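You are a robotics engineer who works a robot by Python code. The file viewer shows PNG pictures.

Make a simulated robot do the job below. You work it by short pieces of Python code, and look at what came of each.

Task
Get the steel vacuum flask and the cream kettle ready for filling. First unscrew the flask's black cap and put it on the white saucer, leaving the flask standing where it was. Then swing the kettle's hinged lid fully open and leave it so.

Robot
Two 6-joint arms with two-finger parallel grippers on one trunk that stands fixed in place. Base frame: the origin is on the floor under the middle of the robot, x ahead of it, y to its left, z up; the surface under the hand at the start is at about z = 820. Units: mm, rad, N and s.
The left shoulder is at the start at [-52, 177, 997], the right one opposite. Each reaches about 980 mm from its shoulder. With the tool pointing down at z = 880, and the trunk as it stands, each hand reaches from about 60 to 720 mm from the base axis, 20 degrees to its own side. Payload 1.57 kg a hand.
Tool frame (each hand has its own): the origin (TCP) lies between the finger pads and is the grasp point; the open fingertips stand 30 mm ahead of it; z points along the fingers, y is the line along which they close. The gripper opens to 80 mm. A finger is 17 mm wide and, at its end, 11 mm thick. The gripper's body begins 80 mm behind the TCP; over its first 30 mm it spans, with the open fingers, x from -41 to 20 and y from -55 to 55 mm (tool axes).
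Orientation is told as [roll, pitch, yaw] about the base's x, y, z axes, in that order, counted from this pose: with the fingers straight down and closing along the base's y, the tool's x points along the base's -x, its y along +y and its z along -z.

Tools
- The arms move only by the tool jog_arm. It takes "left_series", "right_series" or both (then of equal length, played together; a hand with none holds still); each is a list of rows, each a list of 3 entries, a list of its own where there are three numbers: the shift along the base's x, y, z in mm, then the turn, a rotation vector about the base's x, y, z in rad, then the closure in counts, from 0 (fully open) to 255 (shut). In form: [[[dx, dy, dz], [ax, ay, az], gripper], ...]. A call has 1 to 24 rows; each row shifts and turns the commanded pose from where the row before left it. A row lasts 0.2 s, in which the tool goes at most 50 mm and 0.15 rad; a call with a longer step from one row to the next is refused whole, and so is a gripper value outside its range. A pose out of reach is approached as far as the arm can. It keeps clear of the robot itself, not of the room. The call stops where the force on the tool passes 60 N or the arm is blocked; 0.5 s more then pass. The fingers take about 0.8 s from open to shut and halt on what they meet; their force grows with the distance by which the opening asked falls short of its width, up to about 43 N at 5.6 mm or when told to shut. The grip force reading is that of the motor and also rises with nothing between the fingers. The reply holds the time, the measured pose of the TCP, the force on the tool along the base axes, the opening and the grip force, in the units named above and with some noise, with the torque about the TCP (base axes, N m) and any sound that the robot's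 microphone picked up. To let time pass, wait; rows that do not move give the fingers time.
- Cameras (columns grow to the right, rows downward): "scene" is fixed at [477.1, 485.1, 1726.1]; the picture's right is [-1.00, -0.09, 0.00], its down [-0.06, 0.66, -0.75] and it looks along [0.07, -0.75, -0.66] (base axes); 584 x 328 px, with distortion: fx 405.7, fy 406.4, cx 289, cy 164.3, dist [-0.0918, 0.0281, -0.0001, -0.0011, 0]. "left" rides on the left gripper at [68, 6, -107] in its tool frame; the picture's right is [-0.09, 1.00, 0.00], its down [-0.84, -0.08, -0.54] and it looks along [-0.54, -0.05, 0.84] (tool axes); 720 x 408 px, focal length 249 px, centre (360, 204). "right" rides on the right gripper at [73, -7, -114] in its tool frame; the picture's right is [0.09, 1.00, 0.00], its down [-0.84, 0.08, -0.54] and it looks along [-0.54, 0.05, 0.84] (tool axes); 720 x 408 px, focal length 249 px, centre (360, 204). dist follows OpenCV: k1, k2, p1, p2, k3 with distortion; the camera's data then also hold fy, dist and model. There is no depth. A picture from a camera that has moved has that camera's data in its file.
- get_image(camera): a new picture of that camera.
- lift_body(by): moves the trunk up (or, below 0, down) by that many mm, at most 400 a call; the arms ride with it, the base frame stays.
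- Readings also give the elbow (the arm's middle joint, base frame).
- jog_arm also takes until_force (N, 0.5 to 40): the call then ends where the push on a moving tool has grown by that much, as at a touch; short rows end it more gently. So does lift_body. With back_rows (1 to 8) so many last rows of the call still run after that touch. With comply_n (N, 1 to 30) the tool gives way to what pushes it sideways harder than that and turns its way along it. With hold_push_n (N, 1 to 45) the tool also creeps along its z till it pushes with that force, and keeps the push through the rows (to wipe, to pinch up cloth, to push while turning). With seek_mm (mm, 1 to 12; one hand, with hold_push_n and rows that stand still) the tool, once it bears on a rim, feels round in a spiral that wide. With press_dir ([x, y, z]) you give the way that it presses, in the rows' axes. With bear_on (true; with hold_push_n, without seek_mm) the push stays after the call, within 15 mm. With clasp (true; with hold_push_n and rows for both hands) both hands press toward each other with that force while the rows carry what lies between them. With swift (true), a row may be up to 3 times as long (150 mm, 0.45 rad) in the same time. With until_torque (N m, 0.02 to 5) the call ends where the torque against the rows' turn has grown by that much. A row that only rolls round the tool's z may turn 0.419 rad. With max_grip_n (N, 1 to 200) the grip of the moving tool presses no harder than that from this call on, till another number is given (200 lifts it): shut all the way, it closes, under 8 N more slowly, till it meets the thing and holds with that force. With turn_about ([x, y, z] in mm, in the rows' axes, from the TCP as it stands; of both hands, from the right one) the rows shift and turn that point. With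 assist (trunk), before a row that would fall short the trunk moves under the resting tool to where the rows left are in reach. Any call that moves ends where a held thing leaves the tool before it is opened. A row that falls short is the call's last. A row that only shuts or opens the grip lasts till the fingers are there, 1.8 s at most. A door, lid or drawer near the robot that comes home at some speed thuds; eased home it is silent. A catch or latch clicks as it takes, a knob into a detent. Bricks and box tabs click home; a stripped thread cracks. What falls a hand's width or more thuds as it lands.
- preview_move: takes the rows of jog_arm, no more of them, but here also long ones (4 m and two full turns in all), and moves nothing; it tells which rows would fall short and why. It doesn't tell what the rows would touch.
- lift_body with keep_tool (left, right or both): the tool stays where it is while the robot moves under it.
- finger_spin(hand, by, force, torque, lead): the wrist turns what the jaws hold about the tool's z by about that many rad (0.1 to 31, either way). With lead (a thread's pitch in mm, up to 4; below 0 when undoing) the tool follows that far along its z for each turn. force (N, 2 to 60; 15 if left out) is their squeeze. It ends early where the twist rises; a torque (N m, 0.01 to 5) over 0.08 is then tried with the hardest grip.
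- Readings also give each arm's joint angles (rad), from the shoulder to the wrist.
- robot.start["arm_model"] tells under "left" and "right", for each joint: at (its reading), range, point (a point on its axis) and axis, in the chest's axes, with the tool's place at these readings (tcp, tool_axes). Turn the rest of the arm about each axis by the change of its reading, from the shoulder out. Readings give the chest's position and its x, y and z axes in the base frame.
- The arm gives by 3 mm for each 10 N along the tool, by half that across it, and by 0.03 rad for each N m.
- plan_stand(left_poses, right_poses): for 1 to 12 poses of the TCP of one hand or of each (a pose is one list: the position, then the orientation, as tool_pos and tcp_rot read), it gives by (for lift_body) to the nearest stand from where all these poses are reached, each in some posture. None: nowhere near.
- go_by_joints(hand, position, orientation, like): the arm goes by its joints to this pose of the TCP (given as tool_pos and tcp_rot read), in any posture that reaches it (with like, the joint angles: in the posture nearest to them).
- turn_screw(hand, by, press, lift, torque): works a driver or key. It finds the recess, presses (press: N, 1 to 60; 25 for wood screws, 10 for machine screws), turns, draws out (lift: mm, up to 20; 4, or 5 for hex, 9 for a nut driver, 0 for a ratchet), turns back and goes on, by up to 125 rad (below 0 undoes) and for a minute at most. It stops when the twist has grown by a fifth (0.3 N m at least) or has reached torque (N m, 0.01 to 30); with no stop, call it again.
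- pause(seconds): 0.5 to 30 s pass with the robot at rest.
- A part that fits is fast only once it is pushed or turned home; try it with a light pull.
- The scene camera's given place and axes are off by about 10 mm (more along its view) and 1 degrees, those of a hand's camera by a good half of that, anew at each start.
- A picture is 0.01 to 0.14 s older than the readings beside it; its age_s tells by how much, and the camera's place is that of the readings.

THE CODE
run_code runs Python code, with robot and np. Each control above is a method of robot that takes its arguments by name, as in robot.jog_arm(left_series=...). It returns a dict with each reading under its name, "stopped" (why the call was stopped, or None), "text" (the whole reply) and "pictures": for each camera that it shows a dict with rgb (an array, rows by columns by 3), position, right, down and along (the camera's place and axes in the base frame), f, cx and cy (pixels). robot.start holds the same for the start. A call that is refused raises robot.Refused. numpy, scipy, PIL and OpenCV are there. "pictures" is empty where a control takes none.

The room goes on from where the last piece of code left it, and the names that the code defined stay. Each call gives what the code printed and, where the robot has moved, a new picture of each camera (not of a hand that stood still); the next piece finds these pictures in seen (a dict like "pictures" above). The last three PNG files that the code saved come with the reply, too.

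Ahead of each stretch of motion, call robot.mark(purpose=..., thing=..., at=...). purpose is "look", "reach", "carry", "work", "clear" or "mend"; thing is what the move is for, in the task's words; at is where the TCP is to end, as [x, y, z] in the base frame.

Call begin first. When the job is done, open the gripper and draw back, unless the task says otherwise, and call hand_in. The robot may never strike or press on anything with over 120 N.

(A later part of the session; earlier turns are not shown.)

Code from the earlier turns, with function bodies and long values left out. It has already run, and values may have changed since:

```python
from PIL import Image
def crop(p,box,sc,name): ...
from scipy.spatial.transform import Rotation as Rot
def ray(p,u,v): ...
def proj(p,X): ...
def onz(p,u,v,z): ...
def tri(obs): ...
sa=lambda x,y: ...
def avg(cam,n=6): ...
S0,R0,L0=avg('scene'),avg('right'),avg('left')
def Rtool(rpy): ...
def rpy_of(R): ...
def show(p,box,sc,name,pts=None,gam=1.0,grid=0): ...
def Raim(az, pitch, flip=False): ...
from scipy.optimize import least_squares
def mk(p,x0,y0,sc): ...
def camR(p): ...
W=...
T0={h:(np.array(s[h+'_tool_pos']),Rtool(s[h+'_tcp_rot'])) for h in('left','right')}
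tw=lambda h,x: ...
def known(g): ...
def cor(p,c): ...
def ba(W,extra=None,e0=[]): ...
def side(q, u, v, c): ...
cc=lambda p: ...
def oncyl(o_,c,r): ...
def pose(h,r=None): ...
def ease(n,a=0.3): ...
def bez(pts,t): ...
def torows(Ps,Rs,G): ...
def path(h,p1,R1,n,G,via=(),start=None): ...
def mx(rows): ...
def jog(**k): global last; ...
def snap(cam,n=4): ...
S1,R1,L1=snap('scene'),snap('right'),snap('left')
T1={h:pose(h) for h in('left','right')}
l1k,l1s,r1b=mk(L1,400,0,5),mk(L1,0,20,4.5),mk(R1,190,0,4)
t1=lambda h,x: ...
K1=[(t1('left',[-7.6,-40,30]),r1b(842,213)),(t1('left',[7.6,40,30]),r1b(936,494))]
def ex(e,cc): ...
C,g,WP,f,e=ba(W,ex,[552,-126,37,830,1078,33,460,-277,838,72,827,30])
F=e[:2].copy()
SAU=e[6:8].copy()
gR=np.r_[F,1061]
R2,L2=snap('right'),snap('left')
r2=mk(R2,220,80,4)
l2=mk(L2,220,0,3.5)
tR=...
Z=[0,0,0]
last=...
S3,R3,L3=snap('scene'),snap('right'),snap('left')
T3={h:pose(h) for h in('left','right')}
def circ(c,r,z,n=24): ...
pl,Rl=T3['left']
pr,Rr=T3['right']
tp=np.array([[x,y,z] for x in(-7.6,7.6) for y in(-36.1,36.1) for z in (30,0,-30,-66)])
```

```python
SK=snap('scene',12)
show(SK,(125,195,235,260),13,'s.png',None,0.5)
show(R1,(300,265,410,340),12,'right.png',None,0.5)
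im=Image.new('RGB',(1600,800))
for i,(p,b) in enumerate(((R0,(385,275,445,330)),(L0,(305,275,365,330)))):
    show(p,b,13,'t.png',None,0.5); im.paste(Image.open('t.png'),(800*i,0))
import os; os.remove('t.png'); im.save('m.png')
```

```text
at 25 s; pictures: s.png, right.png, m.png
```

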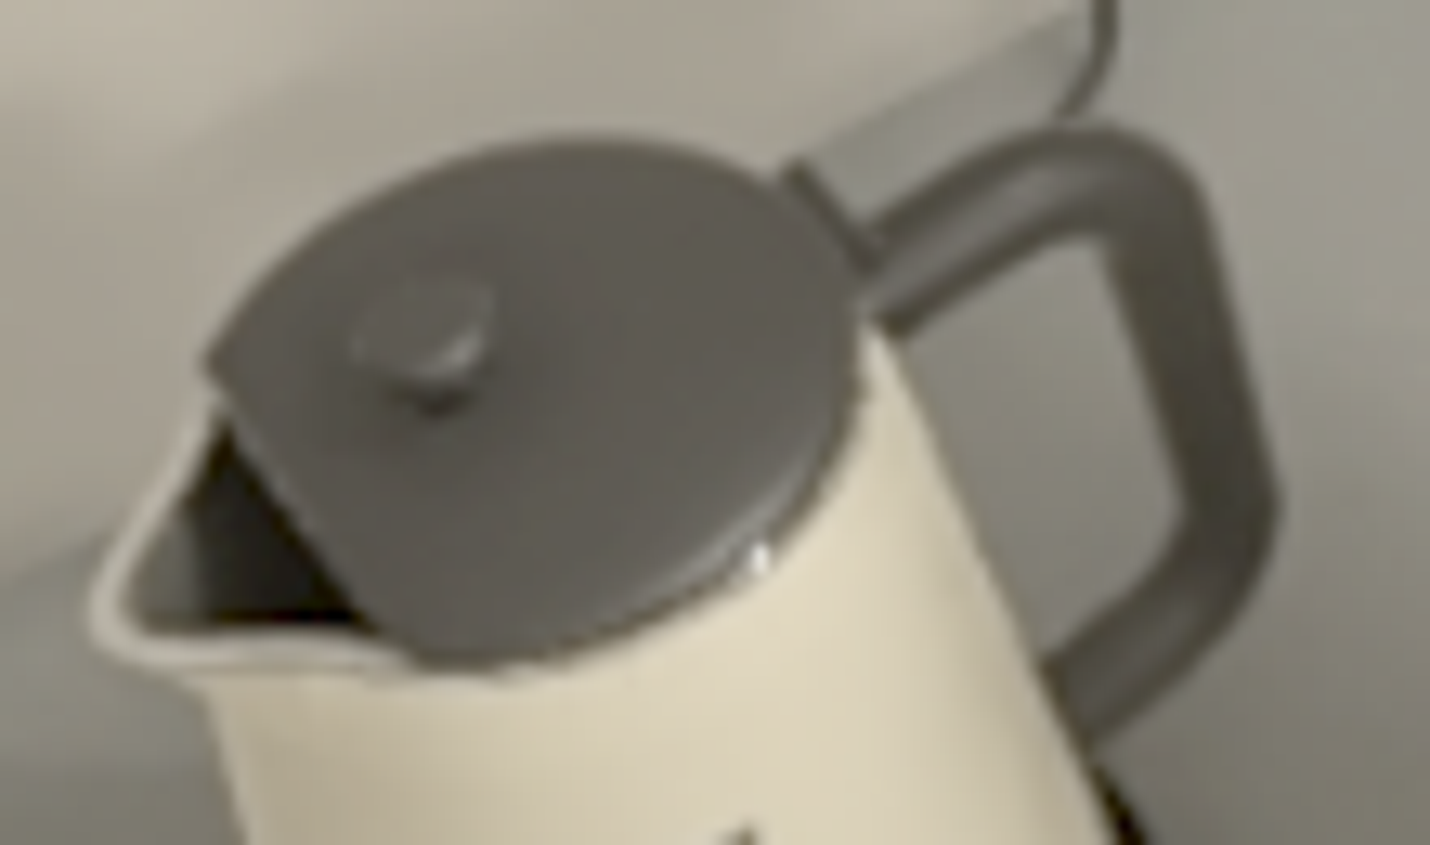

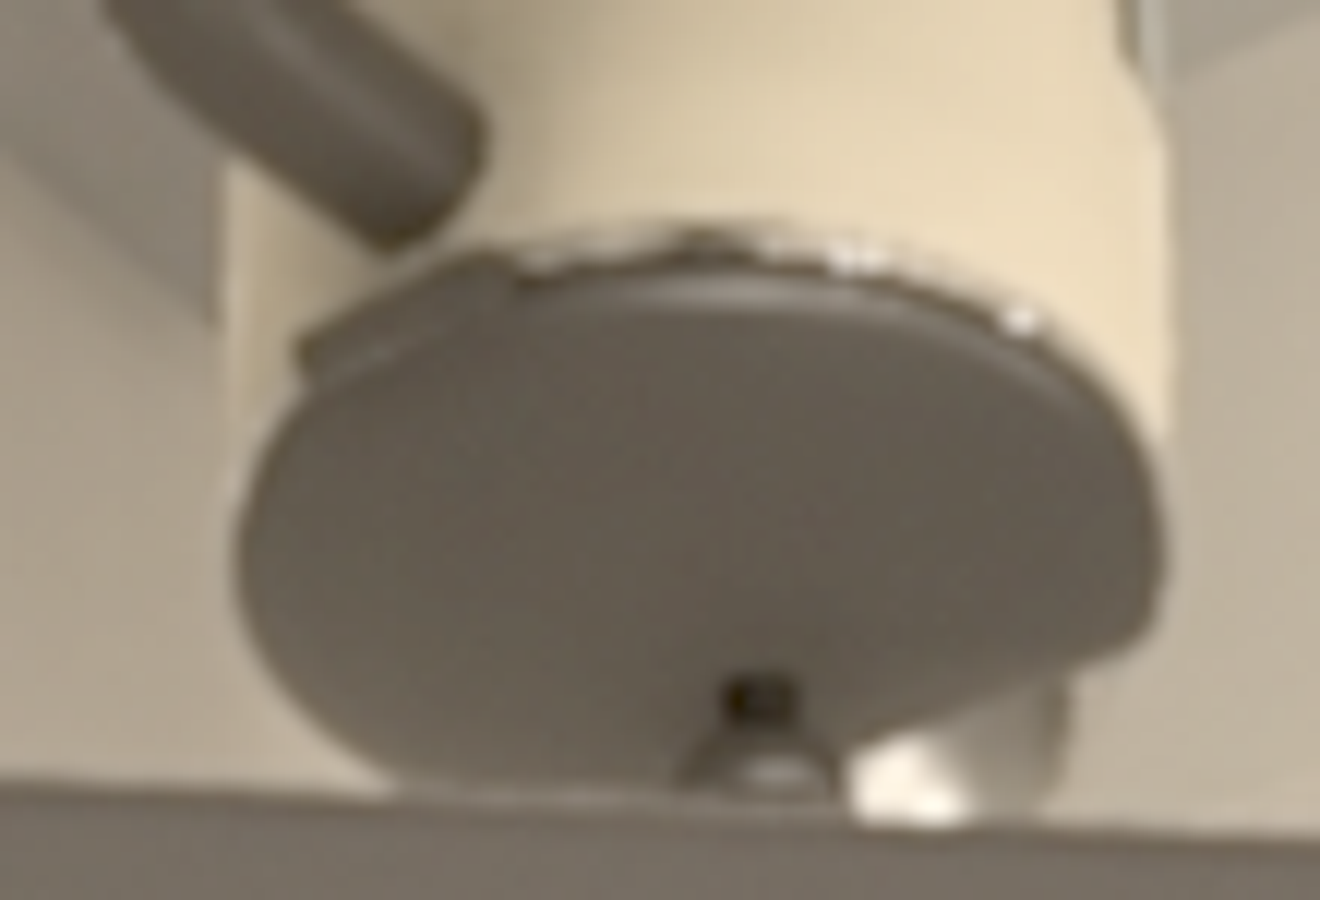

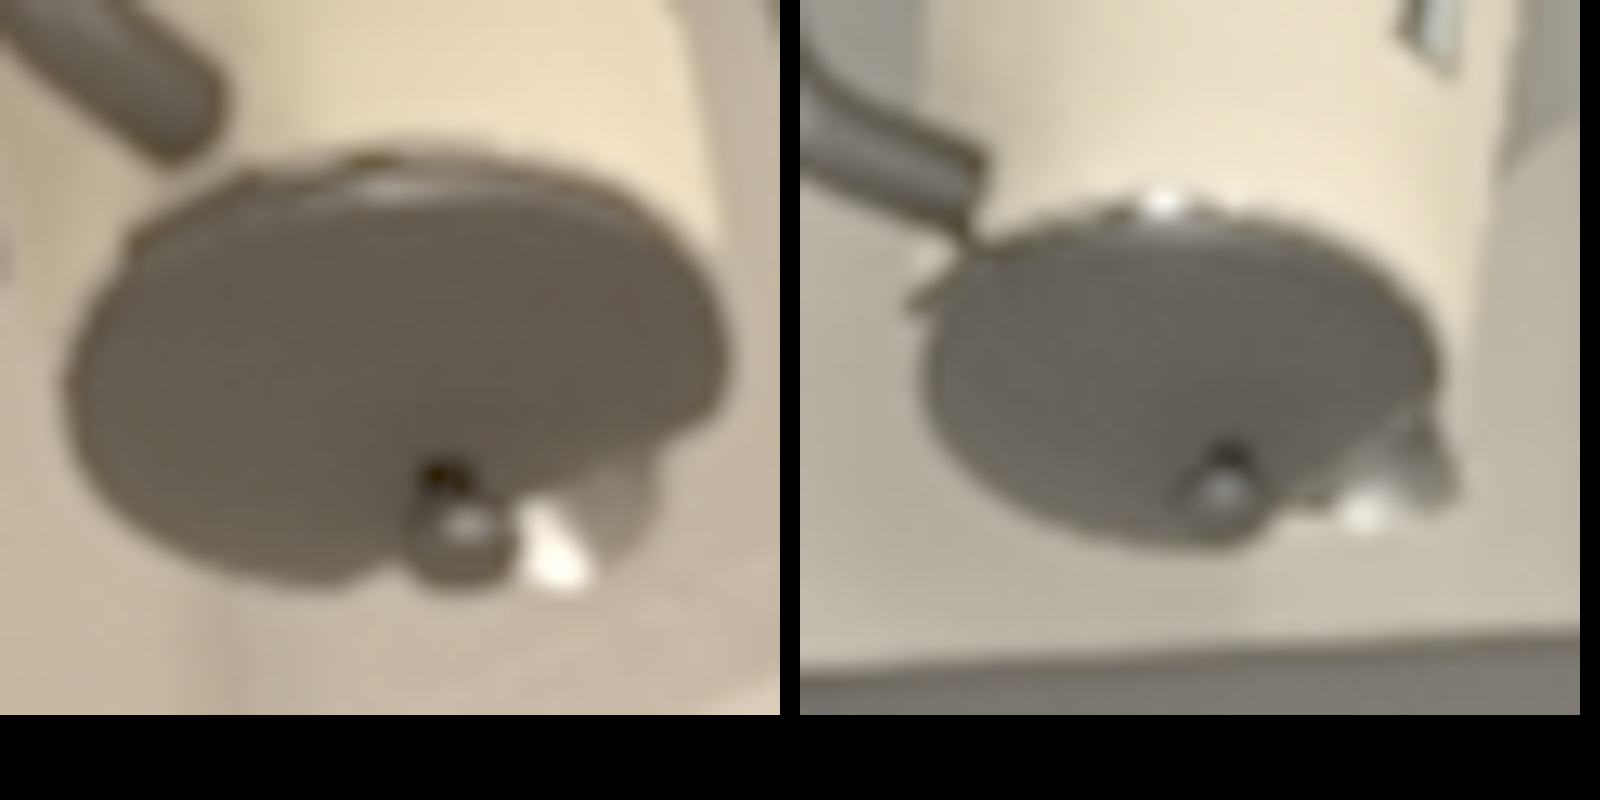

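```python
sk=mk(SK,125,195,13); rk=mk(R1,300,265,12); r0k=mk(R0,385,275,13); l0k=mk(L0,305-800/13,275,13); l2k=mk(L2,440,0,4.5)
ctri=lambda obs:tri([(cc(p),u,v) for p,u,v in obs])
KO={'head':[sk(424,333),r0k(462,542),l0k(1222,502),l1k(743,1042)],
'stem':[sk(436,392),rk(760,692),r0k(446,476),l0k(1232,458)],
'hA':[sk(876,268),rk(497,268),l2k(428,1096),l1k(484,979),r0k(255,185)],
'hB':[sk(790,170),rk(305,365),l2k(378,1046),l1k(454,957),l0k(910,310),r0k(135,250)],
'cB':[sk(203,365),r0k(345,592)],'cA':[sk(415,660),rk(1145,645),r0k(715,415)],
'hand':[rk(430,165),l2k(420,995),l1k(475,898)]}
KP={}
for k,o_ in KO.items(): KP[k],r_=ctri(o_); print(k,KP[k],r_)
print('az hinge',np.degrees(np.arctan2(*(KP['hA']-KP['hB'])[1::-1]))-90,'az cut',np.degrees(np.arctan2(*(KP['cA']-KP['cB'])[1::-1]))-90)
H=(KP['hA']+KP['hB'])/2; print(H,KP['head']-H,np.degrees(np.arctan2(*(KP['head']-H)[1::-1])),np.degrees(np.arctan2(*(WP['spout']-H)[1::-1])))
for pitch in (35,30,25,20,15):
    R=Raim(45,pitch,True); pos=KP['head']-22*R[:,2]
    w=pos-220*R[:,2]-np.array(last['chest position']); w=np.array(last['chest axes'])@w-[30,-176.6,0]
    print(pitch,np.hypot(np.hypot(w[0],w[1])-100,w[2]),robot.plan_stand(right_poses=[list(pos)+list(rpy_of(R))])['text'])
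```

```text
head [ 818.6  -66.8 1057.2] [0.9, 0.3, 1.5, 0.9]
stem [ 820.3  -66.1 1043.5] [1.2, 0.7, 0.4, 1.5]
hA [ 757.3 -109.8 1033.3] [2.0, 1.6, 0.7, 0.2, 2.1]
hB [ 776.9 -129.3 1034.3] [0.4, 1.6, 1.5, 0.3, 1.7, 1.2]
cB [ 866.5  -72.5 1036.7] [0.5, 0.5]
cA [ 810.8  -17.2 1035.3] [2.6, 1.8, 1.1]
hand [ 765.9 -117.7 1012.5] [1.6, 0.7, 1.0]
az hinge 45.146536200994916 az cut 45.20647038378911
[ 767.1  -119.55 1033.8 ] [51.5  52.75 23.4 ] 45.68696683390331 45.76401909898257
35 666.6580588873143 by: None
30 653.9253880877934 by: None
25 642.3792081105162 by: None
20 632.1804680216851 by: None
15 623.4798786867818 by: 0.0
at 25 s; pictures: scene
```

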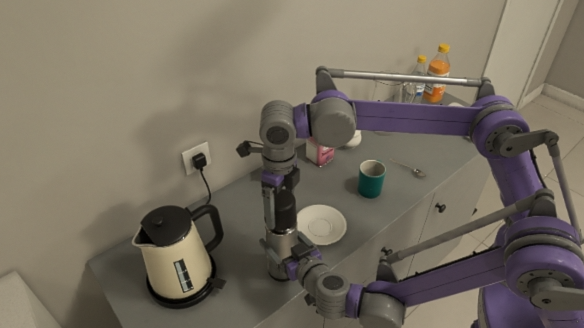

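```python
def curve(segs,u):
    B=np.array([bez(sg,t) for sg in segs for t in np.linspace(0,1,100)]); L=np.r_[0,np.cumsum(np.linalg.norm(np.diff(B,axis=0),axis=1)+1e-9)]
    return np.array([[np.interp(x*L[-1],L,B[:,k]) for k in range(3)] for x in u])
pr,Rr=pose('right'); pl,Rl=pose('left')
SAU=np.array([459.,-276.]); up=np.array([0,0,1.])
a=pr+60*up; b=np.r_[SAU,990]; c=np.r_[SAU,884]
Ps=curve([[pr,a],[a,a+60*up,b+170*up,b],[b,c]],ease(24,0.2))
Rend=Raim(25,90); rv=Rot.from_matrix(Rend@Rr.T).as_rotvec()
Rs=[Rot.from_rotvec(rv*x).as_matrix()@Rr for x in np.r_[np.zeros(5),ease(19,0.2)]]
rr=torows(Ps,Rs,255)
back=pl-125*Rl[:,2]+55*up
rl=[[Z,Z,255]]*7+[[Z,Z,0]]*5+path('left',back,Rl,12,0,via=[pl-70*Rl[:,2]])
print(mx(rr),mx(rl),back); print(np.c_[np.linalg.norm(Ps[:,:2]-F,axis=1),Ps[:,2]-44].round())
pv=robot.preview_move(left_series=rl,right_series=rr)['text']; print(pv)
if pv.startswith('every row'):
    robot.mark(purpose="carry",thing="black cap to the white saucer",at=[459,-276,870])
    jog(left_series=rl,right_series=rr)
```

```text
(np.float64(22.46233245416863), np.float64(0.13957790857336175)) (np.float64(16.10659208539886), np.float64(0.0)) [ 482.494  -26.071 1034.25 ]
[[   2. 1027.]
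 [   2. 1031.]
 [   2. 1041.]
 [   2. 1058.]
 [   2. 1078.]
 [   3. 1100.]
 [  20. 1113.]
 [  43. 1115.]
 [  65. 1111.]
 [  86. 1104.]
 [ 105. 1093.]
 [ 123. 1079.]
 [ 138. 1062.]
 [ 151. 1044.]
 [ 161. 1024.]
 [ 169. 1003.]
 [ 173.  981.]
 [ 176.  958.]
 [ 176.  936.]
 [ 176.  913.]
 [ 176.  891.]
 [ 176.  871.]
 [ 176.  854.]
 [ 176.  844.]
 [ 176.  840.]]
every row is in reach
clock: 30.6
left_tool_pos: [483.1, -25.1, 1033.6]
left_tcp_rot: [-0.011, -1.309, -0.946]
left_ft_force: [-0.2, -0.6, -0.1]
left_moment: [0.01, -0.01, 0.02]
left_finger_gap: 80.1
left_gripper_force: 0.0
left_joint angles: [-0.072, 0.131, 0.0, 2.217, 1.333, 0.874, -1.529]
left_elbow: [35.8, 171.9, 1331.3]
right_tool_pos: [459.0, -275.8, 883.3]
right_tcp_rot: [0.003, 0.006, 0.433]
right_ft_force: [0.6, -0.7, -0.3]
right_moment: [0.01, -0.02, 0.01]
right_finger_gap: 73.0
right_gripper_force: 42.4
right_joint angles: [0.199, 0.36, 0.0, 2.047, 0.026, 1.442, -0.632]
right_elbow: [108.1, -201.4, 1296.2]
left joints allow a turn about the tool's z of: [1.396, -4.538]
right joints allow a turn about the tool's z of: [3.491, -2.269]
trunk travel left (down, up): [-280.0, 48.0]
chest position: [-81.8, 0.9, 1001.9]
chest axes: [[0.9905, 0.0, -0.1376], [0.0, 1.0, 0.0001], [0.1376, -0.0001, 0.9905]]
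at 31 s; pictures: scene, right, left
```

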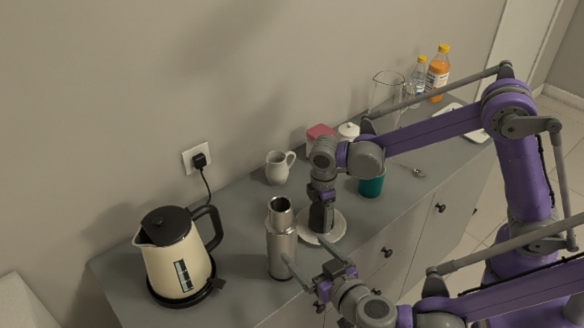

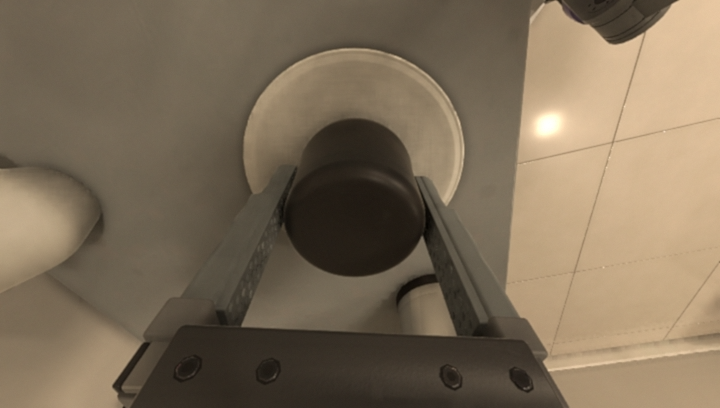

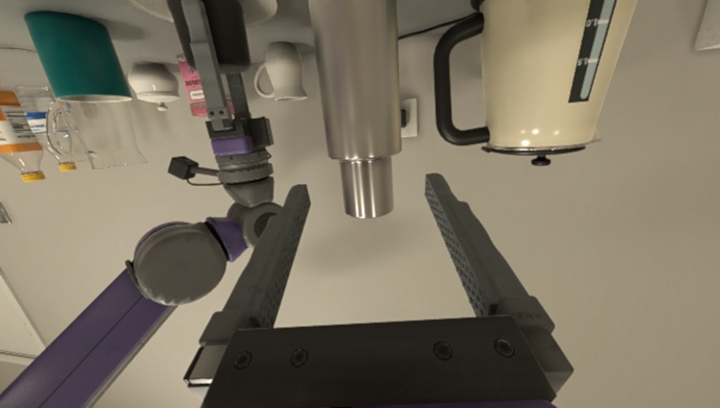

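```python
jog(right_series=[[[0,0,-d],Z,255] for d in (4,4,2.5,1.5,1.5,1.5,1.5,1.5,1.5,1.5,1.5)],until_force=2.5)
L4=snap('left',6)
show(L4,(420,90,620,190),8,'left.png',None,0.6)
```

```text
clock: 32.7
left_tool_pos: [483.1, -25.1, 1033.4]
left_tcp_rot: [-0.011, -1.309, -0.946]
left_ft_force: [-0.1, -0.6, -0.4]
left_moment: [0.0, 0.01, -0.04]
left_finger_gap: 80.1
left_gripper_force: 0.1
left_joint angles: [-0.073, 0.131, 0.0, 2.218, 1.333, 0.874, -1.529]
left_elbow: [35.8, 171.9, 1331.3]
right_tool_pos: [458.8, -276.1, 870.7]
right_tcp_rot: [0.002, 0.006, 0.432]
right_ft_force: [-0.7, 0.4, -0.9]
right_moment: [-0.04, 0.01, 0.01]
right_finger_gap: 73.0
right_gripper_force: 42.5
right_joint angles: [0.197, 0.384, 0.0, 2.087, 0.024, 1.44, -0.632]
right_elbow: [114.8, -200.3, 1294.8]
right joints allow a turn about the tool's z of: [3.491, -2.269]
trunk travel left (down, up): [-280.0, 48.0]
chest position: [-81.7, 0.9, 1001.9]
chest axes: [[0.9905, 0.0, -0.1377], [0.0, 1.0, 0.0], [0.1377, 0.0, 0.9905]]
stopped in row 8 (right hand): the force on the tool changed by as much as was asked; the commanded pose now lies on the row's line, as far along as the tool got
at 33 s; pictures: scene, right, left.png
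```

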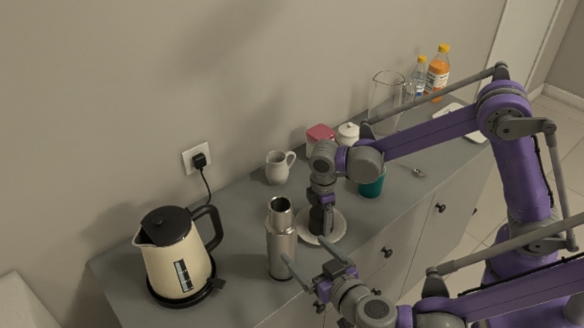

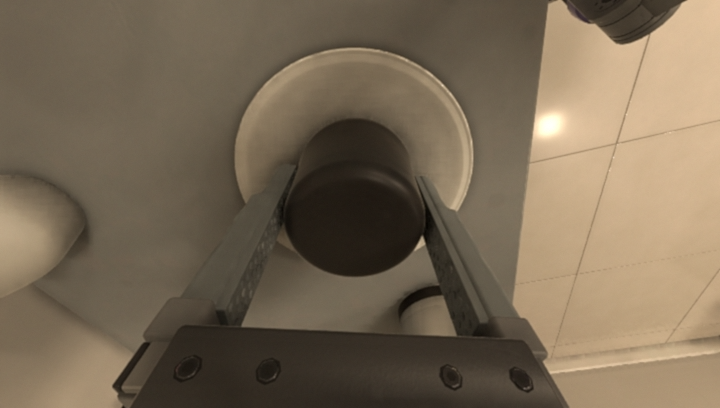

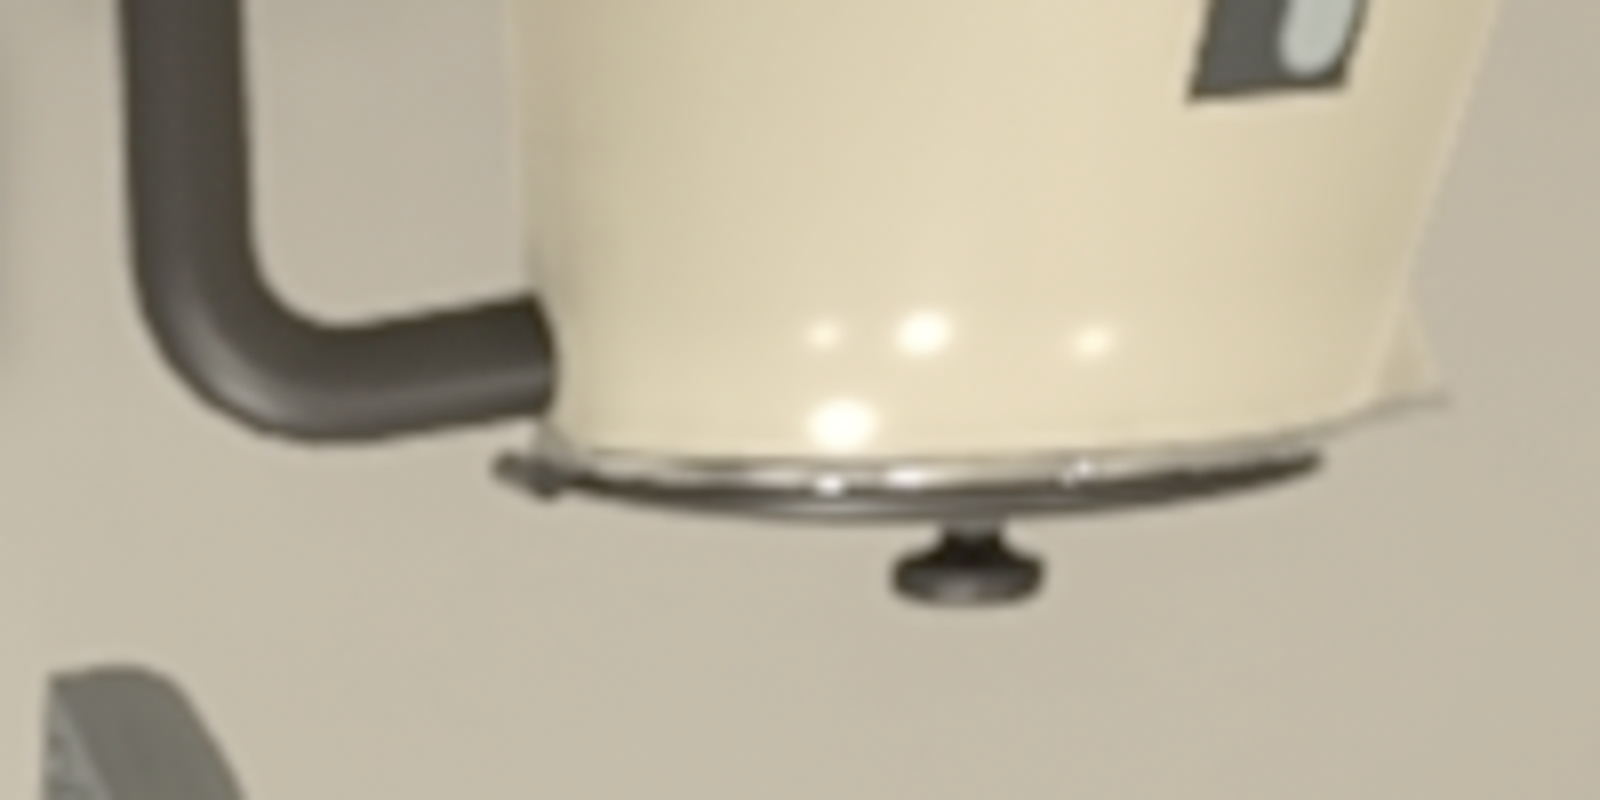

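```python
robot.mark(purpose="clear",thing="black cap on the saucer",at=[459,-276,971])
jog(right_series=[[Z,Z,0]]+[[[0,0,d],Z,0] for d in (6,20,32,30,12)])
l4=mk(L4,420,90,8)
KO['head'].append(l4(968,577)); KO['hA'].append(l4(549,483)); KO['hB'].append(l4(507,466))
for k in('head','hA','hB'): KP[k],r_=ctri(KO[k]); print(k,KP[k],r_)
for o_ in (l4(892,580),l4(1045,573),l4(940,538),l4(1005,535),l4(968,606)): print(np.round(side(cc(L4),*o_[1:],KP['head']),1))
H=(KP['hA']+KP['hB'])/2; AZ=45.4; sd=np.array([np.cos(np.radians(AZ)),np.sin(np.radians(AZ)),0]); hd=np.cross(sd,up)
KC=H+52*sd
def box(x,y,z,n=5): return np.array([[a,b,c] for a in np.linspace(*x,n) for b in np.linspace(*y,n) for c in np.linspace(*z,n)])
def handpts(gap): return np.r_[box((-9,9),(gap/2,gap/2+14),(-80,30)),box((-9,9),(-gap/2-14,-gap/2),(-80,30)),box((-41,20),(-55,55),(-110,-80)),box((-38,38),(-38,38),(-180,-110)),box((-45,45),(-45,45),(-260,-180)),box((55,100),(-25,20),(-140,-95))]
def cyl(X,c,r,top):
    a=np.linalg.norm(X[:,:2]-c[:2],axis=1)-r; b=X[:,2]-top; return np.where((a<0)&(b<0),np.maximum(a,b),np.hypot(np.maximum(a,0),np.maximum(b,0))).min()
def clear(p,R,gap):
    X=p+handpts(gap)@R.T
    w=p-220*R[:,2]-np.array(last['chest position']); w=np.array(last['chest axes'])@w-[30,-176.6,0]
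    return [cyl(X,F,38,1075),cyl(X,KC,55,1042),min(cyl(X,H-t*sd,12,1026) for t in(0,15,30,45,60)),((np.array([851,-340,0])-X)@hd).min(),np.hypot(np.hypot(w[0],w[1])-100,w[2])]
RG=Raim(AZ,16,True); gK=KP['head']-21*RG[:,2]; preK=gK-45*RG[:,2]+8*up
pr,Rr=pose('right'); yaw0=np.degrees(last['right_tcp_rot'][2])
u=ease(24,0.12); w0=pr-220*Rr[:,2]; w1=preK-220*RG[:,2]
Rs=[Raim(AZ,90-74*x)@Rot.from_euler('z',(AZ-yaw0)*(1-x)+180*x,degrees=True).as_matrix() for x in u]
Ps=[bez([w0,w0+[15,-20,150],w1+[-40,-25,70],w1],x)+220*R[:,2] for x,R in zip(u,Rs)]
Gs=np.r_[np.zeros(4),np.linspace(0,105,7),np.full(13,105)]
rr=torows(Ps,Rs,Gs); print(mx(rr))
for p,R in zip(Ps,Rs): print(p.round(),np.round(clear(p,R,80)))
print(clear(gK,RG,20))
print(robot.preview_move(right_series=rr)['text'])
S5=snap('scene'); show(S5,(230,160,370,310),7,'s.png',None,0.7)
```

```text
clock: 34.5
left_tool_pos: [483.1, -25.1, 1033.4]
left_tcp_rot: [-0.011, -1.309, -0.946]
left_ft_force: [-0.4, 0.0, -0.2]
left_moment: [-0.01, 0.01, 0.01]
left_finger_gap: 80.1
left_gripper_force: 0.1
left_joint angles: [-0.072, 0.131, 0.0, 2.218, 1.333, 0.874, -1.529]
left_elbow: [35.8, 171.9, 1331.3]
right_tool_pos: [460.7, -275.0, 969.0]
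right_tcp_rot: [0.002, 0.006, 0.432]
right_ft_force: [-0.5, -0.4, 0.3]
right_moment: [0.0, 0.01, -0.02]
right_finger_gap: 80.0
right_gripper_force: 0.0
right_joint angles: [0.201, 0.246, 0.0, 1.801, 0.024, 1.442, -0.637]
right_elbow: [75.5, -195.4, 1316.8]
right joints allow a turn about the tool's z of: [3.491, -2.269]
trunk travel left (down, up): [-280.0, 48.0]
chest position: [-81.7, 0.9, 1001.9]
chest axes: [[0.9905, 0.0, -0.1377], [0.0, 1.0, 0.0], [0.1377, 0.0, 0.9905]]
head [ 818.4  -66.9 1057.4] [1.1, 0.2, 1.5, 0.8, 0.5]
hA [ 757.  -110.  1033.7] [2.1, 1.7, 0.7, 0.7, 2.0, 1.6]
hB [ 776.6 -129.5 1034.4] [0.7, 1.8, 1.6, 0.0, 1.5, 1.3, 1.4]
[  11.7 1058.5]
[  10.7 1056.9]
[   5.3 1050.8]
[   4.2 1050.3]
[   0.2 1063.1]
(np.float64(21.6777287264172), np.float64(0.13965021467107977))
[ 462. -275.  969.] [ 73. 294. 234. 257. 471.]
[ 465. -273.  974.] [ 70. 291. 232. 255. 474.]
[ 474. -268.  988.] [ 62. 281. 227. 251. 482.]
[ 486. -261. 1005.] [ 55. 268. 218. 246. 493.]
[ 500. -254. 1019.] [ 44. 257. 206. 242. 504.]
[ 514. -247. 1031.] [ 28. 237. 183. 238. 513.]
[ 529. -239. 1042.] [ 17. 214. 161. 235. 523.]
[ 545. -231. 1051.] [  8. 192. 138. 233. 531.]
[ 561. -223. 1058.] [ 12. 170. 118. 231. 539.]
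[ 577. -215. 1063.] [ 25. 149.  99. 229. 546.]
[ 594. -207. 1068.] [ 39. 130.  84. 228. 552.]
[ 611. -199. 1071.] [ 49. 113.  71. 222. 558.]
[ 627. -191. 1073.] [ 45.  98.  61. 211. 564.]
[ 644. -183. 1075.] [ 43.  84.  54. 201. 569.]
[ 660. -175. 1076.] [ 43.  73.  51. 191. 573.]
[ 676. -168. 1077.] [ 44.  63.  50. 182. 578.]
[ 691. -160. 1077.] [ 45.  53.  38. 174. 582.]
[ 706. -152. 1077.] [ 48.  44.  32. 167. 586.]
[ 719. -145. 1077.] [ 54.  37.  32. 162. 590.]
[ 732. -138. 1078.] [ 60.  31.  33. 158. 594.]
[ 745. -131. 1078.] [ 63.  17.  36. 156. 597.]
[ 756. -124. 1079.] [ 64.  10.  39. 156. 600.]
[ 765. -118. 1081.] [ 66.  15.  47. 157. 603.]
[ 772. -114. 1083.] [ 67.  22.  42. 159. 605.]
[ 774. -112. 1084.] [ 67.  25.  41. 160. 605.]
[np.float64(65.34539005741505), np.float64(4.267908534202434), np.float64(19.827643404046057), np.float64(159.97004787228528), np.float64(626.7005443789496)]
every row is in reach
at 34 s; pictures: scene, right, s.png
```

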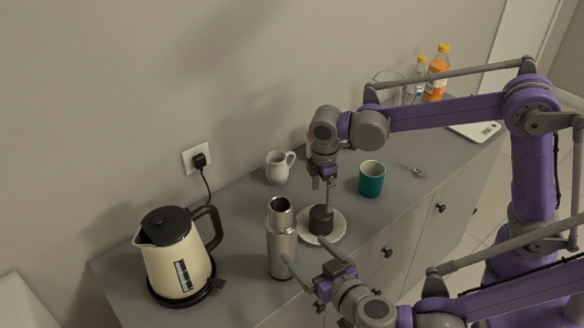

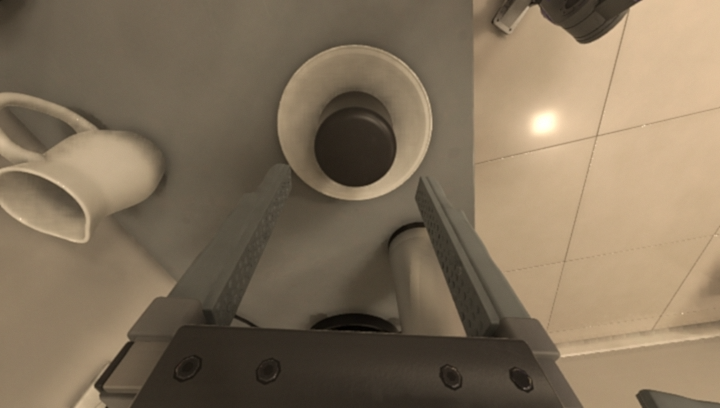

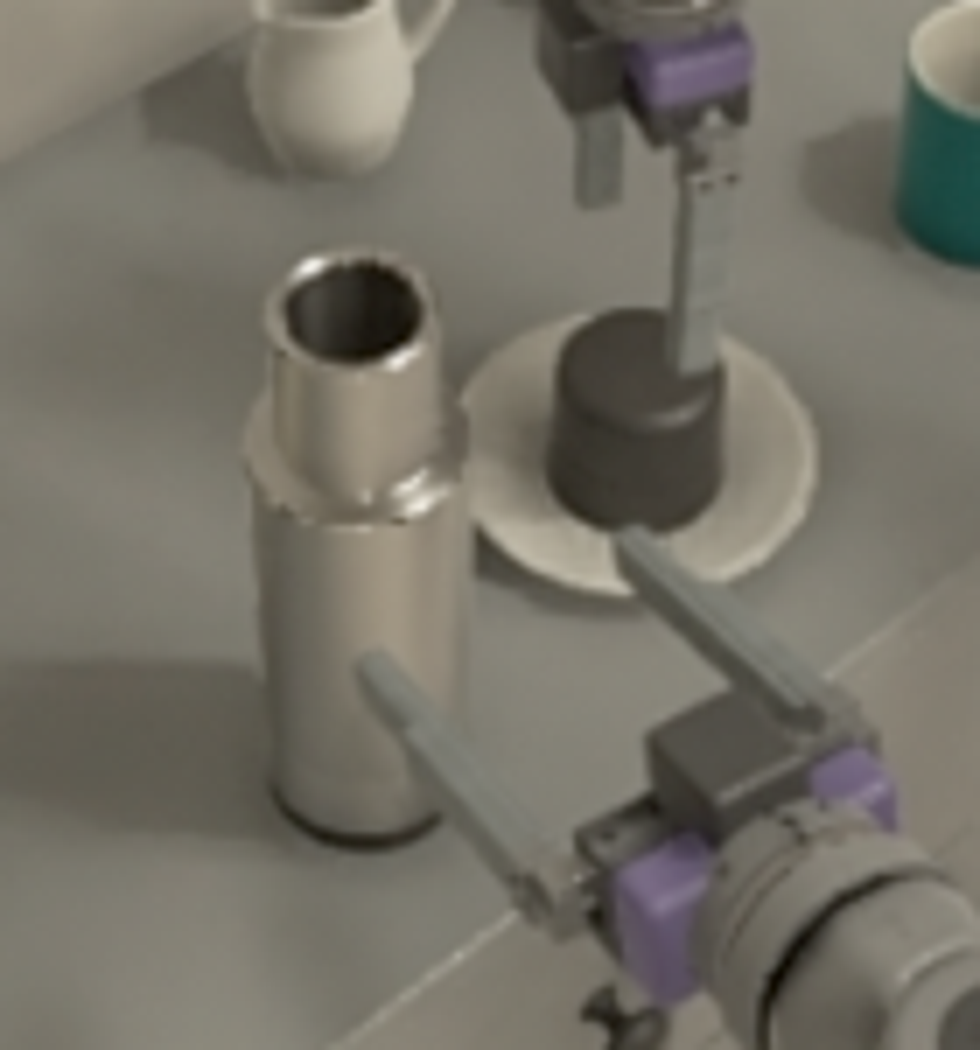

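```python
Ps=[bez([w0,w0+[-10,-55,230],w1+[-50,-35,120],w1],x)+220*R[:,2] for x,R in zip(u,Rs)]
Gs=np.r_[np.linspace(15,115,6),np.full(18,115)]
rr=torows(Ps,Rs,Gs); print(mx(rr))
cl=np.array([clear(p,R,80-80*g_/255) for p,R,g_ in zip(Ps,Rs,np.r_[0,0,0,Gs])]); print(cl.min(0),cl.max(0))
pv=robot.preview_move(right_series=rr)['text']; print(pv)
if pv.startswith('every row') and cl[:,0].min()>40 and cl[:,1:3].min()>22:
    robot.mark(purpose="reach",thing="knob of the kettle's hinged lid",at=gK.tolist())
    jog(right_series=rr)
    R6,L6=snap('right'),snap('left')
    M=np.r_[circ(KP['head'],11,1057.4),[KP['hA'],KP['hB'],KP['cA'],KP['cB'],WP['spout']]]
    pr,Rr=pose('right'); gp=last['right_finger_gap']/2
    M=np.r_[M,pr+np.array([[x,y,30] for x in(-7.6,7.6) for y in(-gp,gp)])@Rr.T]
    show(cc(R6),(250,120,470,340),5,'right.png',M,0.6)
    show(cc(L6),(420,100,620,220),7,'left.png',M,0.6)
```

```text
(np.float64(27.180124021483618), np.float64(0.13965021467107977))
[ 37.053  23.034  40.645 155.756 471.27 ] [ 74.004 294.427 233.829 256.742 605.42 ]
every row is in reach
at 34 s; pictures: scene
```

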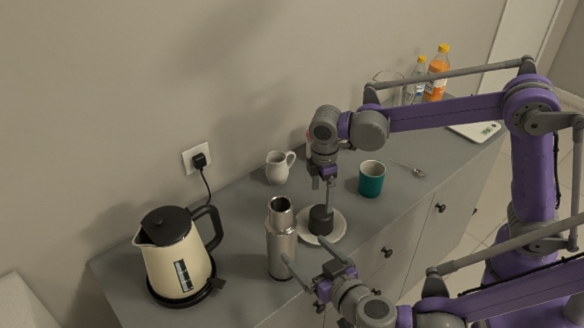

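```python
robot.mark(purpose="reach",thing="knob of the kettle's hinged lid",at=gK.tolist())
jog(right_series=rr)
R6,L6=snap('right'),snap('left')
def marks():
    M=np.r_[circ(KP['head'],11,1057.4),[KP['hA'],KP['hB'],KP['cA'],KP['cB'],WP['spout']]]
    pr,Rr=pose('right'); gp=last['right_finger_gap']/2
    return np.r_[M,pr+np.array([[x,y,30] for x in(-7.6,7.6) for y in(-gp,gp)])@Rr.T]
show(cc(R6),(250,120,470,340),5,'right.png',marks(),0.6)
show(cc(L6),(420,100,620,220),7,'left.png',marks(),0.6)
```

```text
clock: 39.8
left_tool_pos: [483.1, -25.1, 1033.4]
left_tcp_rot: [-0.011, -1.309, -0.946]
left_ft_force: [0.3, -0.1, 0.5]
left_moment: [0.02, 0.01, 0.0]
left_finger_gap: 80.1
left_gripper_force: 0.0
left_joint angles: [-0.073, 0.131, 0.0, 2.218, 1.333, 0.874, -1.529]
left_elbow: [35.8, 171.9, 1331.3]
right_tool_pos: [770.7, -114.0, 1083.6]
right_tcp_rot: [0.019, 1.295, -2.331]
right_ft_force: [0.6, -0.5, 0.2]
right_moment: [0.0, 0.0, 0.0]
right_finger_gap: 44.1
right_gripper_force: 0.1
right_joint angles: [0.134, 0.763, 0.0, 1.607, 1.346, 0.915, 1.606]
right_elbow: [216.6, -206.5, 1213.2]
right joints allow a turn about the tool's z of: [1.396, -4.538]
trunk travel left (down, up): [-280.0, 48.0]
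chest position: [-81.7, 1.0, 1001.9]
chest axes: [[0.9905, 0.0, -0.1377], [0.0, 1.0, -0.0001], [0.1377, 0.0001, 0.9905]]
at 40 s; pictures: scene, right, right.png, left.png
```

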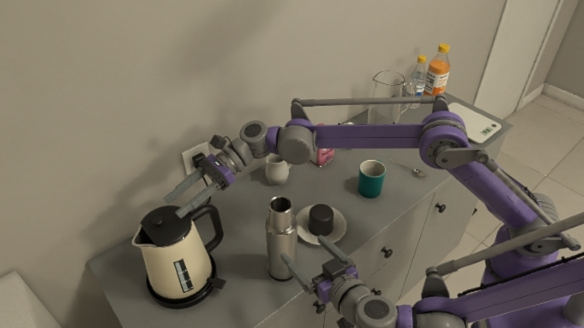

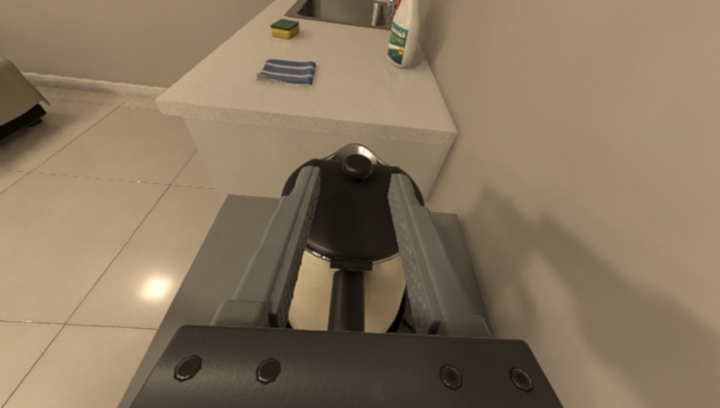

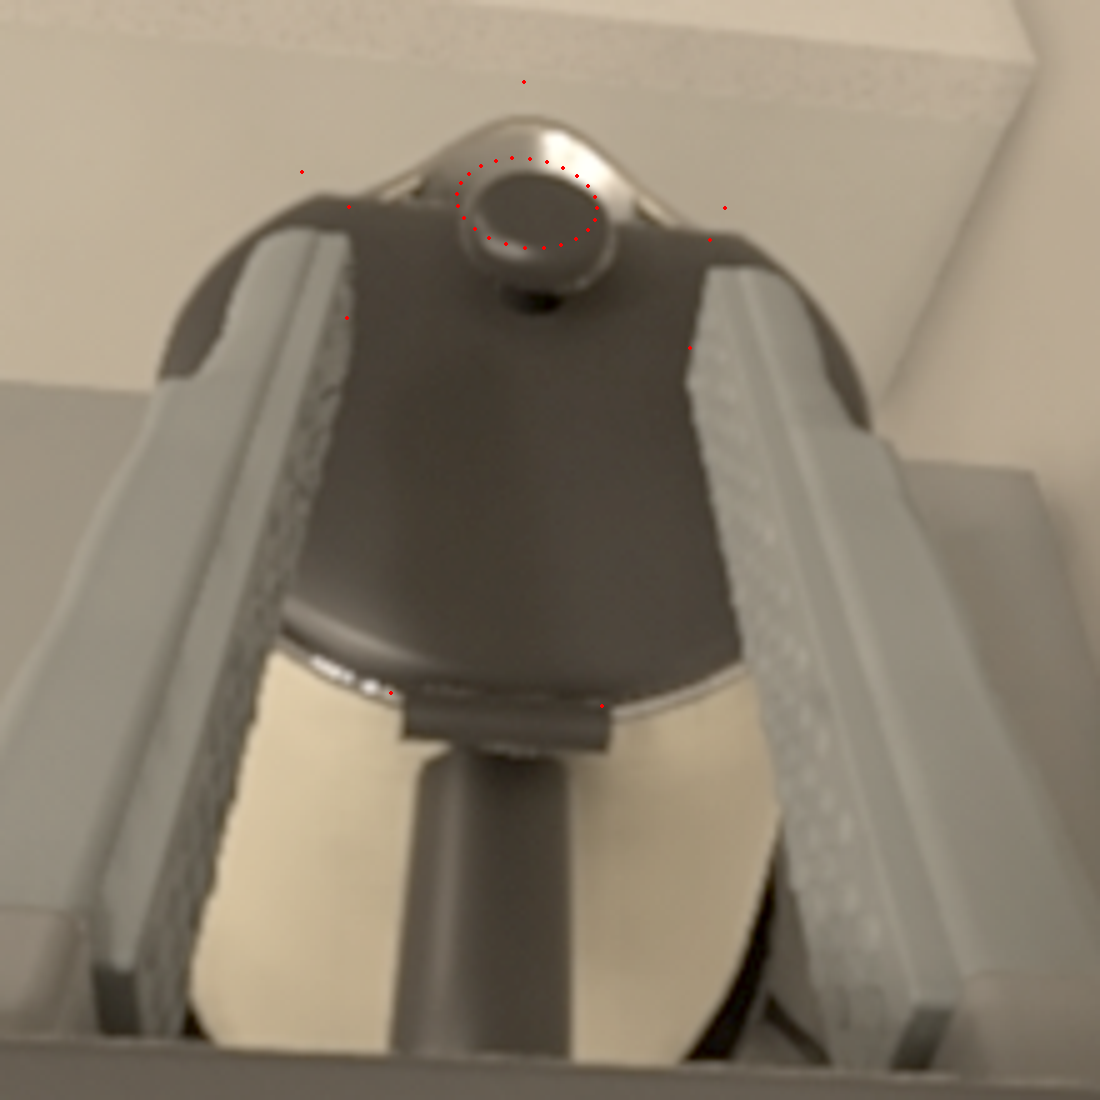

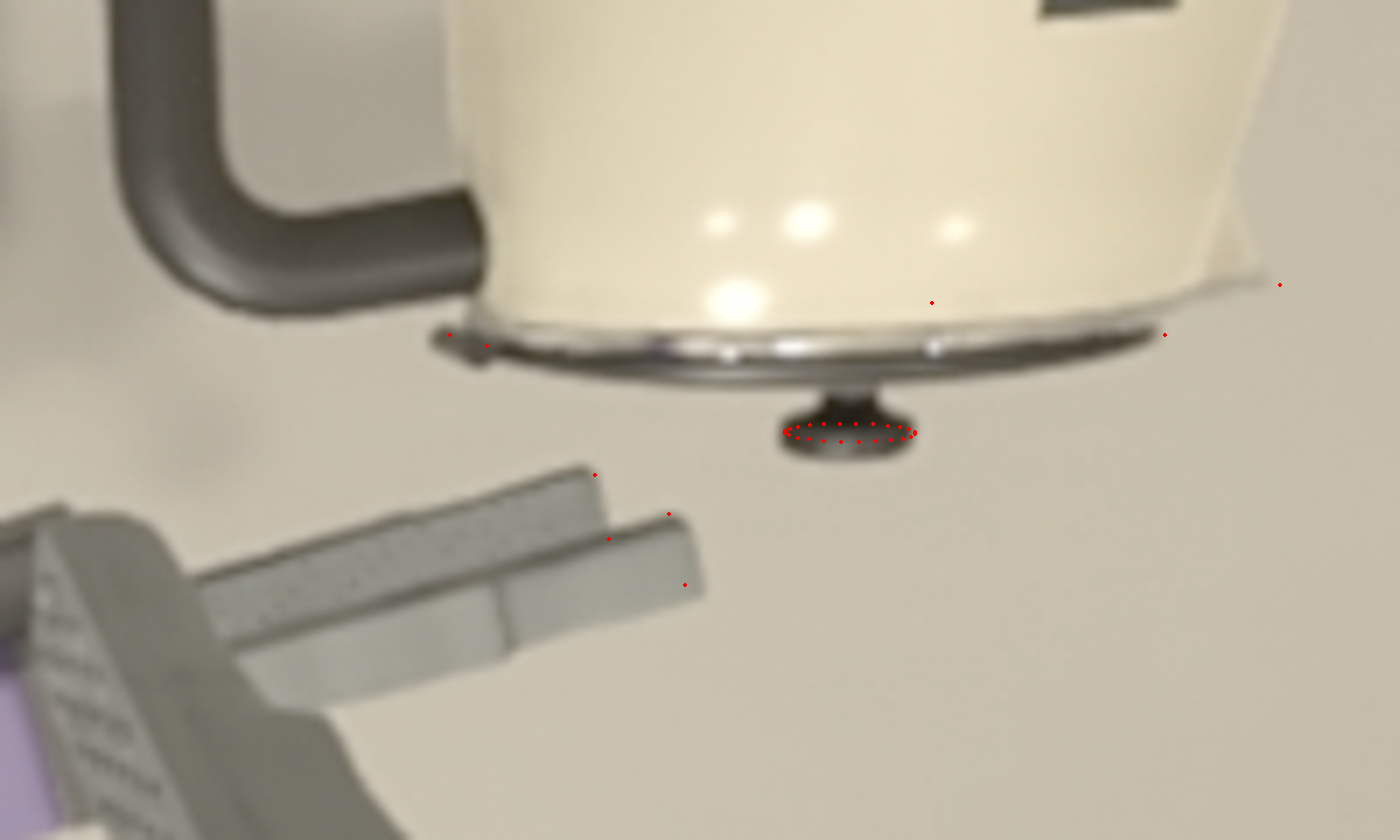

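```python
T6={h:pose(h) for h in('left','right')}
for p,T in((R0,T0),(R1,T1),(R3,T3),(R6,T6),(L0,T0),(L1,T1),(L3,T3),(L6,T6)):
    t,R=T[p['name']]; print(p['name'],R.T@(p['position']-t),R.T@p['along'],R.T@p['right'])
for i in range(3):
    q=robot.get_image(camera='right'); p=q['pictures']['right']; print(p['position'],p['along'],q.get('right_tool_pos'))
print(seen['right']['position'],seen['right']['along'])
```

```text
right [  75.2     -7.714 -114.092] [-0.54  0.05  0.84] [0.092 0.996 0.   ]
right [  72.81    -6.233 -115.555] [-0.539  0.049  0.841] [0.093 0.996 0.001]
right [  71.829   -6.558 -113.585] [-0.539  0.049  0.841] [0.091 0.996 0.   ]
right [  71.534   -7.183 -114.986] [-0.541  0.05   0.84 ] [0.092 0.996 0.   ]
left [  67.811    5.159 -105.205] [-0.54  -0.048  0.841] [-0.09   0.996 -0.001]
left [  68.282    5.599 -107.344] [-0.539 -0.048  0.841] [-0.091  0.996 -0.001]
left [  68.811    7.063 -106.206] [-0.539 -0.05   0.841] [-0.094  0.996 -0.001]
left [  67.053    5.631 -106.198] [-0.538 -0.052  0.841] [-0.092  0.996  0.002]
[ 701.2 -173.5 1183.7] [ 0.502  0.432 -0.749] None
[ 701.2 -173.5 1183.7] [ 0.502  0.432 -0.749] None
[ 701.2 -173.5 1183.7] [ 0.502  0.432 -0.749] None
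[ 701.2 -173.5 1183.7] [ 0.502  0.432 -0.749]
at 40 s; pictures: none, as the robot has not moved
```

```python
MOUNT={'right':(np.array([73,-7,-114.]),np.array([0.092,0.996,0]),np.array([-0.54,0.05,0.84])),'left':(np.array([68,6,-107.]),np.array([-0.092,0.996,0]),np.array([-0.539,-0.05,0.841]))}
def tie(p,T):
    t,R=T; o,r_,a=MOUNT[p['name']]; p['position']=t+R@o; p['right']=R@r_; p['along']=R@a; p['down']=R@np.cross(a,r_); return p
T2={'left':(np.array([552.0,-124.5,946.9]),Rtool([-0.02,-1.307,-0.938])),'right':(np.array([552.3,-126.7,1062.4]),Rtool([0,0.002,0.084]))}
for p,T in((R0,T0),(R1,T1),(R2,T2),(R3,T3),(R6,T6),(L0,T0),(L1,T1),(L2,T2),(L3,T3),(L4,T6),(L6,T6)): tie(p,T[p['name']])
def snap(cam,n=4):
    p=avg(cam,n); p['name']=cam
    return p if cam=='scene' else tie(p,pose(cam))
r6=mk(R6,250,120,5); l6=mk(L6,420,100,7)
W2=dict(W); W2.pop('knob')
W2['head']=KO['head']+[r6(538,232)]; W2['stem']=KO['stem']+[r6(535,293)]
W2['hA']=[sk(876,268),rk(497,268),l2k(428,1096),l1k(484,979),l4(549,483),r6(403,723)]
W2['hB']=[sk(790,170),rk(305,365),l1k(454,957),l4(507,466),r6(609,735)]
W2['g1']=W['g1']+[l4(1346,88),l2k(1166,949)]; W2['g2']=W['g2']+[l4(1187,102),l2k(1036,961)]
t6=lambda x:T6['right'][0]+T6['right'][1]@np.array(x,float)
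K1=K1[:2]+[(t6([7.7,-22,30]),r6(350,234)),(t6([7.7,22,30]),r6(706,267)),(t6([-7.7,22,30]),r6(686,383)),(t6([-7.7,-22,30]),r6(351,350)),(t6([-7.7,22,30]),l6(592,465)),(t6([0,-31,30]),l6(696,556))]
C,g,WP,f,e=ba(W2,ex,[552,-126,37,830,1078,33,460,-277,838,72,827,30])
print(C,g); [print(k,WP[k].round(1)) for k in('head','stem','hA','hB','spout','c1','c2')]; print(np.sqrt(np.mean(f**2)),np.abs(f).max(),f[-16:].round(1)); print(e)
for k in('head','hA','hB','stem'): print(k,ctri(W2[k]),ctri(W2[k][-2:]))
KP.update({k:WP[k] for k in('head','hA','hB','stem')})
H=(KP['hA']+KP['hB'])/2
print('az',np.degrees(np.arctan2(*(KP['hA']-KP['hB'])[1::-1]))-90,np.degrees(np.arctan2(*(KP['head']-H)[1::-1])),np.degrees(np.arctan2(*(WP['spout']-H)[1::-1])))
a_,b_=onz(cc(R6),*r6(325,196)[1:],1038),onz(cc(R6),*r6(735,235)[1:],1038); print(a_,b_,np.degrees(np.arctan2(*(a_-b_)[1::-1]))-90)
print(T6['right'][1], T6['right'][1].T@(KP['head']-T6['right'][0]))
```

```text
{'scene': array([ 3.983, -2.688, -4.689,  0.   , -0.007,  0.005,  0.   , -0.   ]), 'right': array([ 0.96 , -2.543,  3.606, -0.   ,  0.014, -0.001, -0.004, -0.012]), 'left': array([ -3.949,  -7.621, -18.843,  -0.006,  -0.001,   0.   ,  -0.003,  -0.007])} [  7.684  19.258  33.009  18.029 -87.103   8.095 -67.621]
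head [ 818.8  -68.6 1057.5]
stem [ 820.6  -68.  1042.5]
hA [ 756.9 -111.5 1033.6]
hB [ 776.3 -130.7 1034.6]
spout [ 868.1  -18.9 1033. ]
c1 [773.5 207.9 822.3]
c2 [1090.2 -103.5  817.9]
0.7936905435703209 3.3029728392131688 [ 0.6  1.2  0.5 -1.8  1.   1.5  0.8  0.8  0.9 -2.6  0.  -0.7  0.5  2.6 -0.5  1.3]
[ 551.458 -127.255   37.645  828.354 1078.581   33.445  460.121 -275.457  841.018   75.838  826.907   33.494]
head (array([ 818.8,  -68.4, 1057.5]), [0.5, 0.7, 1.5, 0.6, 1.1, 0.5]) (array([ 819.1,  -68. , 1057.3]), [0.7, 0.7])
hA (array([ 756.4, -111.1, 1033.6]), [0.8, 0.6, 0.9, 0.5, 1.1, 0.8]) (array([ 757. , -111.5, 1034.6]), [0.3, 0.3])
hB (array([ 776.3, -130.7, 1034.6]), [0.6, 0.7, 0.6, 0.1, 0.0]) (array([ 776.3, -130.7, 1034.7]), [0.1, 0.1])
stem (array([ 820.5,  -68. , 1043.2]), [0.4, 1.4, 1.2, 0.9, 0.6]) (array([ 820.4,  -68.4, 1043.6]), [0.6, 0.6])
az 45.096801302126124 45.20052985621993 45.1883874538381
[ 811.229  -22.803 1038.   ] [ 864.872  -76.097 1038.   ] 45.18658686325392
[[ 0.188  0.712  0.677]
 [ 0.197 -0.702  0.684]
 [ 0.962  0.005 -0.272]] [-7.135  2.191 70.72 ]
at 40 s; pictures: none, as the robot has not moved
```

```python
KH=np.array([819,-68.3,1057.4]); H=np.array([766.6,-121.1,1034.3]); AZ=45.2
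sd=np.array([np.cos(np.radians(AZ)),np.sin(np.radians(AZ)),0]); hd=np.cross(sd,up)
pr,Rr=pose('right'); gK=KH-20.5*Rr[:,2]
rr=path('right',gK,Rr,7,115)
print(robot.preview_move(right_series=rr)['text'],gK)
jog(right_series=rr)
def views(th=0):
    global Rn,Ln,Sn
    Rn,Ln,Sn=snap('right'),snap('left'),snap('scene')
    Q=Rot.from_rotvec(hd*np.radians(th))
    M=np.r_[Q.apply(np.r_[circ(KH,11,1057.4),[[811.2,-22.8,1038],[864.9,-76.1,1038]]]-H)+H,[KP['hA'],KP['hB'],WP['spout'],WP['g1'],WP['g2']]]
    pr,Rr=pose('right'); gp=last['right_finger_gap']/2
    M=np.r_[M,pr+np.array([[x,y,30] for x in(-7.7,7.7) for y in(-gp,gp)])@Rr.T]
    show(cc(Rn),(250,100,470,340),4.5,'right.png',M,0.6)
    show(cc(Ln),(400,80,620,260),6,'left.png',M,0.6)
    show(cc(Sn),(120,150,260,320),6,'s.png',None,0.6)
views()
pr,Rr=pose('right'); print(Rr.T@(KH-pr))
```

```text
every row is in reach [ 805.128  -82.324 1062.981]
clock: 41.5
left_tool_pos: [483.2, -25.1, 1033.4]
left_tcp_rot: [-0.011, -1.309, -0.946]
left_ft_force: [-0.4, 0.3, -0.4]
left_moment: [0.0, -0.01, 0.05]
left_finger_gap: 80.1
left_gripper_force: 0.1
left_joint angles: [-0.073, 0.131, 0.0, 2.218, 1.333, 0.874, -1.529]
left_elbow: [35.8, 171.9, 1331.3]
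right_tool_pos: [804.8, -82.2, 1063.4]
right_tcp_rot: [0.014, 1.292, -2.335]
right_ft_force: [0.0, 0.5, -0.2]
right_moment: [0.01, -0.02, -0.01]
right_finger_gap: 44.1
right_gripper_force: 0.0
right_joint angles: [0.08, 0.906, 0.0, 1.536, 1.335, 0.864, 1.621]
right_elbow: [244.3, -199.8, 1167.7]
right joints allow a turn about the tool's z of: [1.396, -4.538]
trunk travel left (down, up): [-280.0, 48.0]
chest position: [-81.6, 0.9, 1001.9]
chest axes: [[0.9905, 0.0, -0.1378], [0.0, 1.0, 0.0], [0.1378, 0.0, 0.9905]]
[-0.303  0.343 20.752]
at 42 s; pictures: scene, right, right.png, left.png, s.png
```

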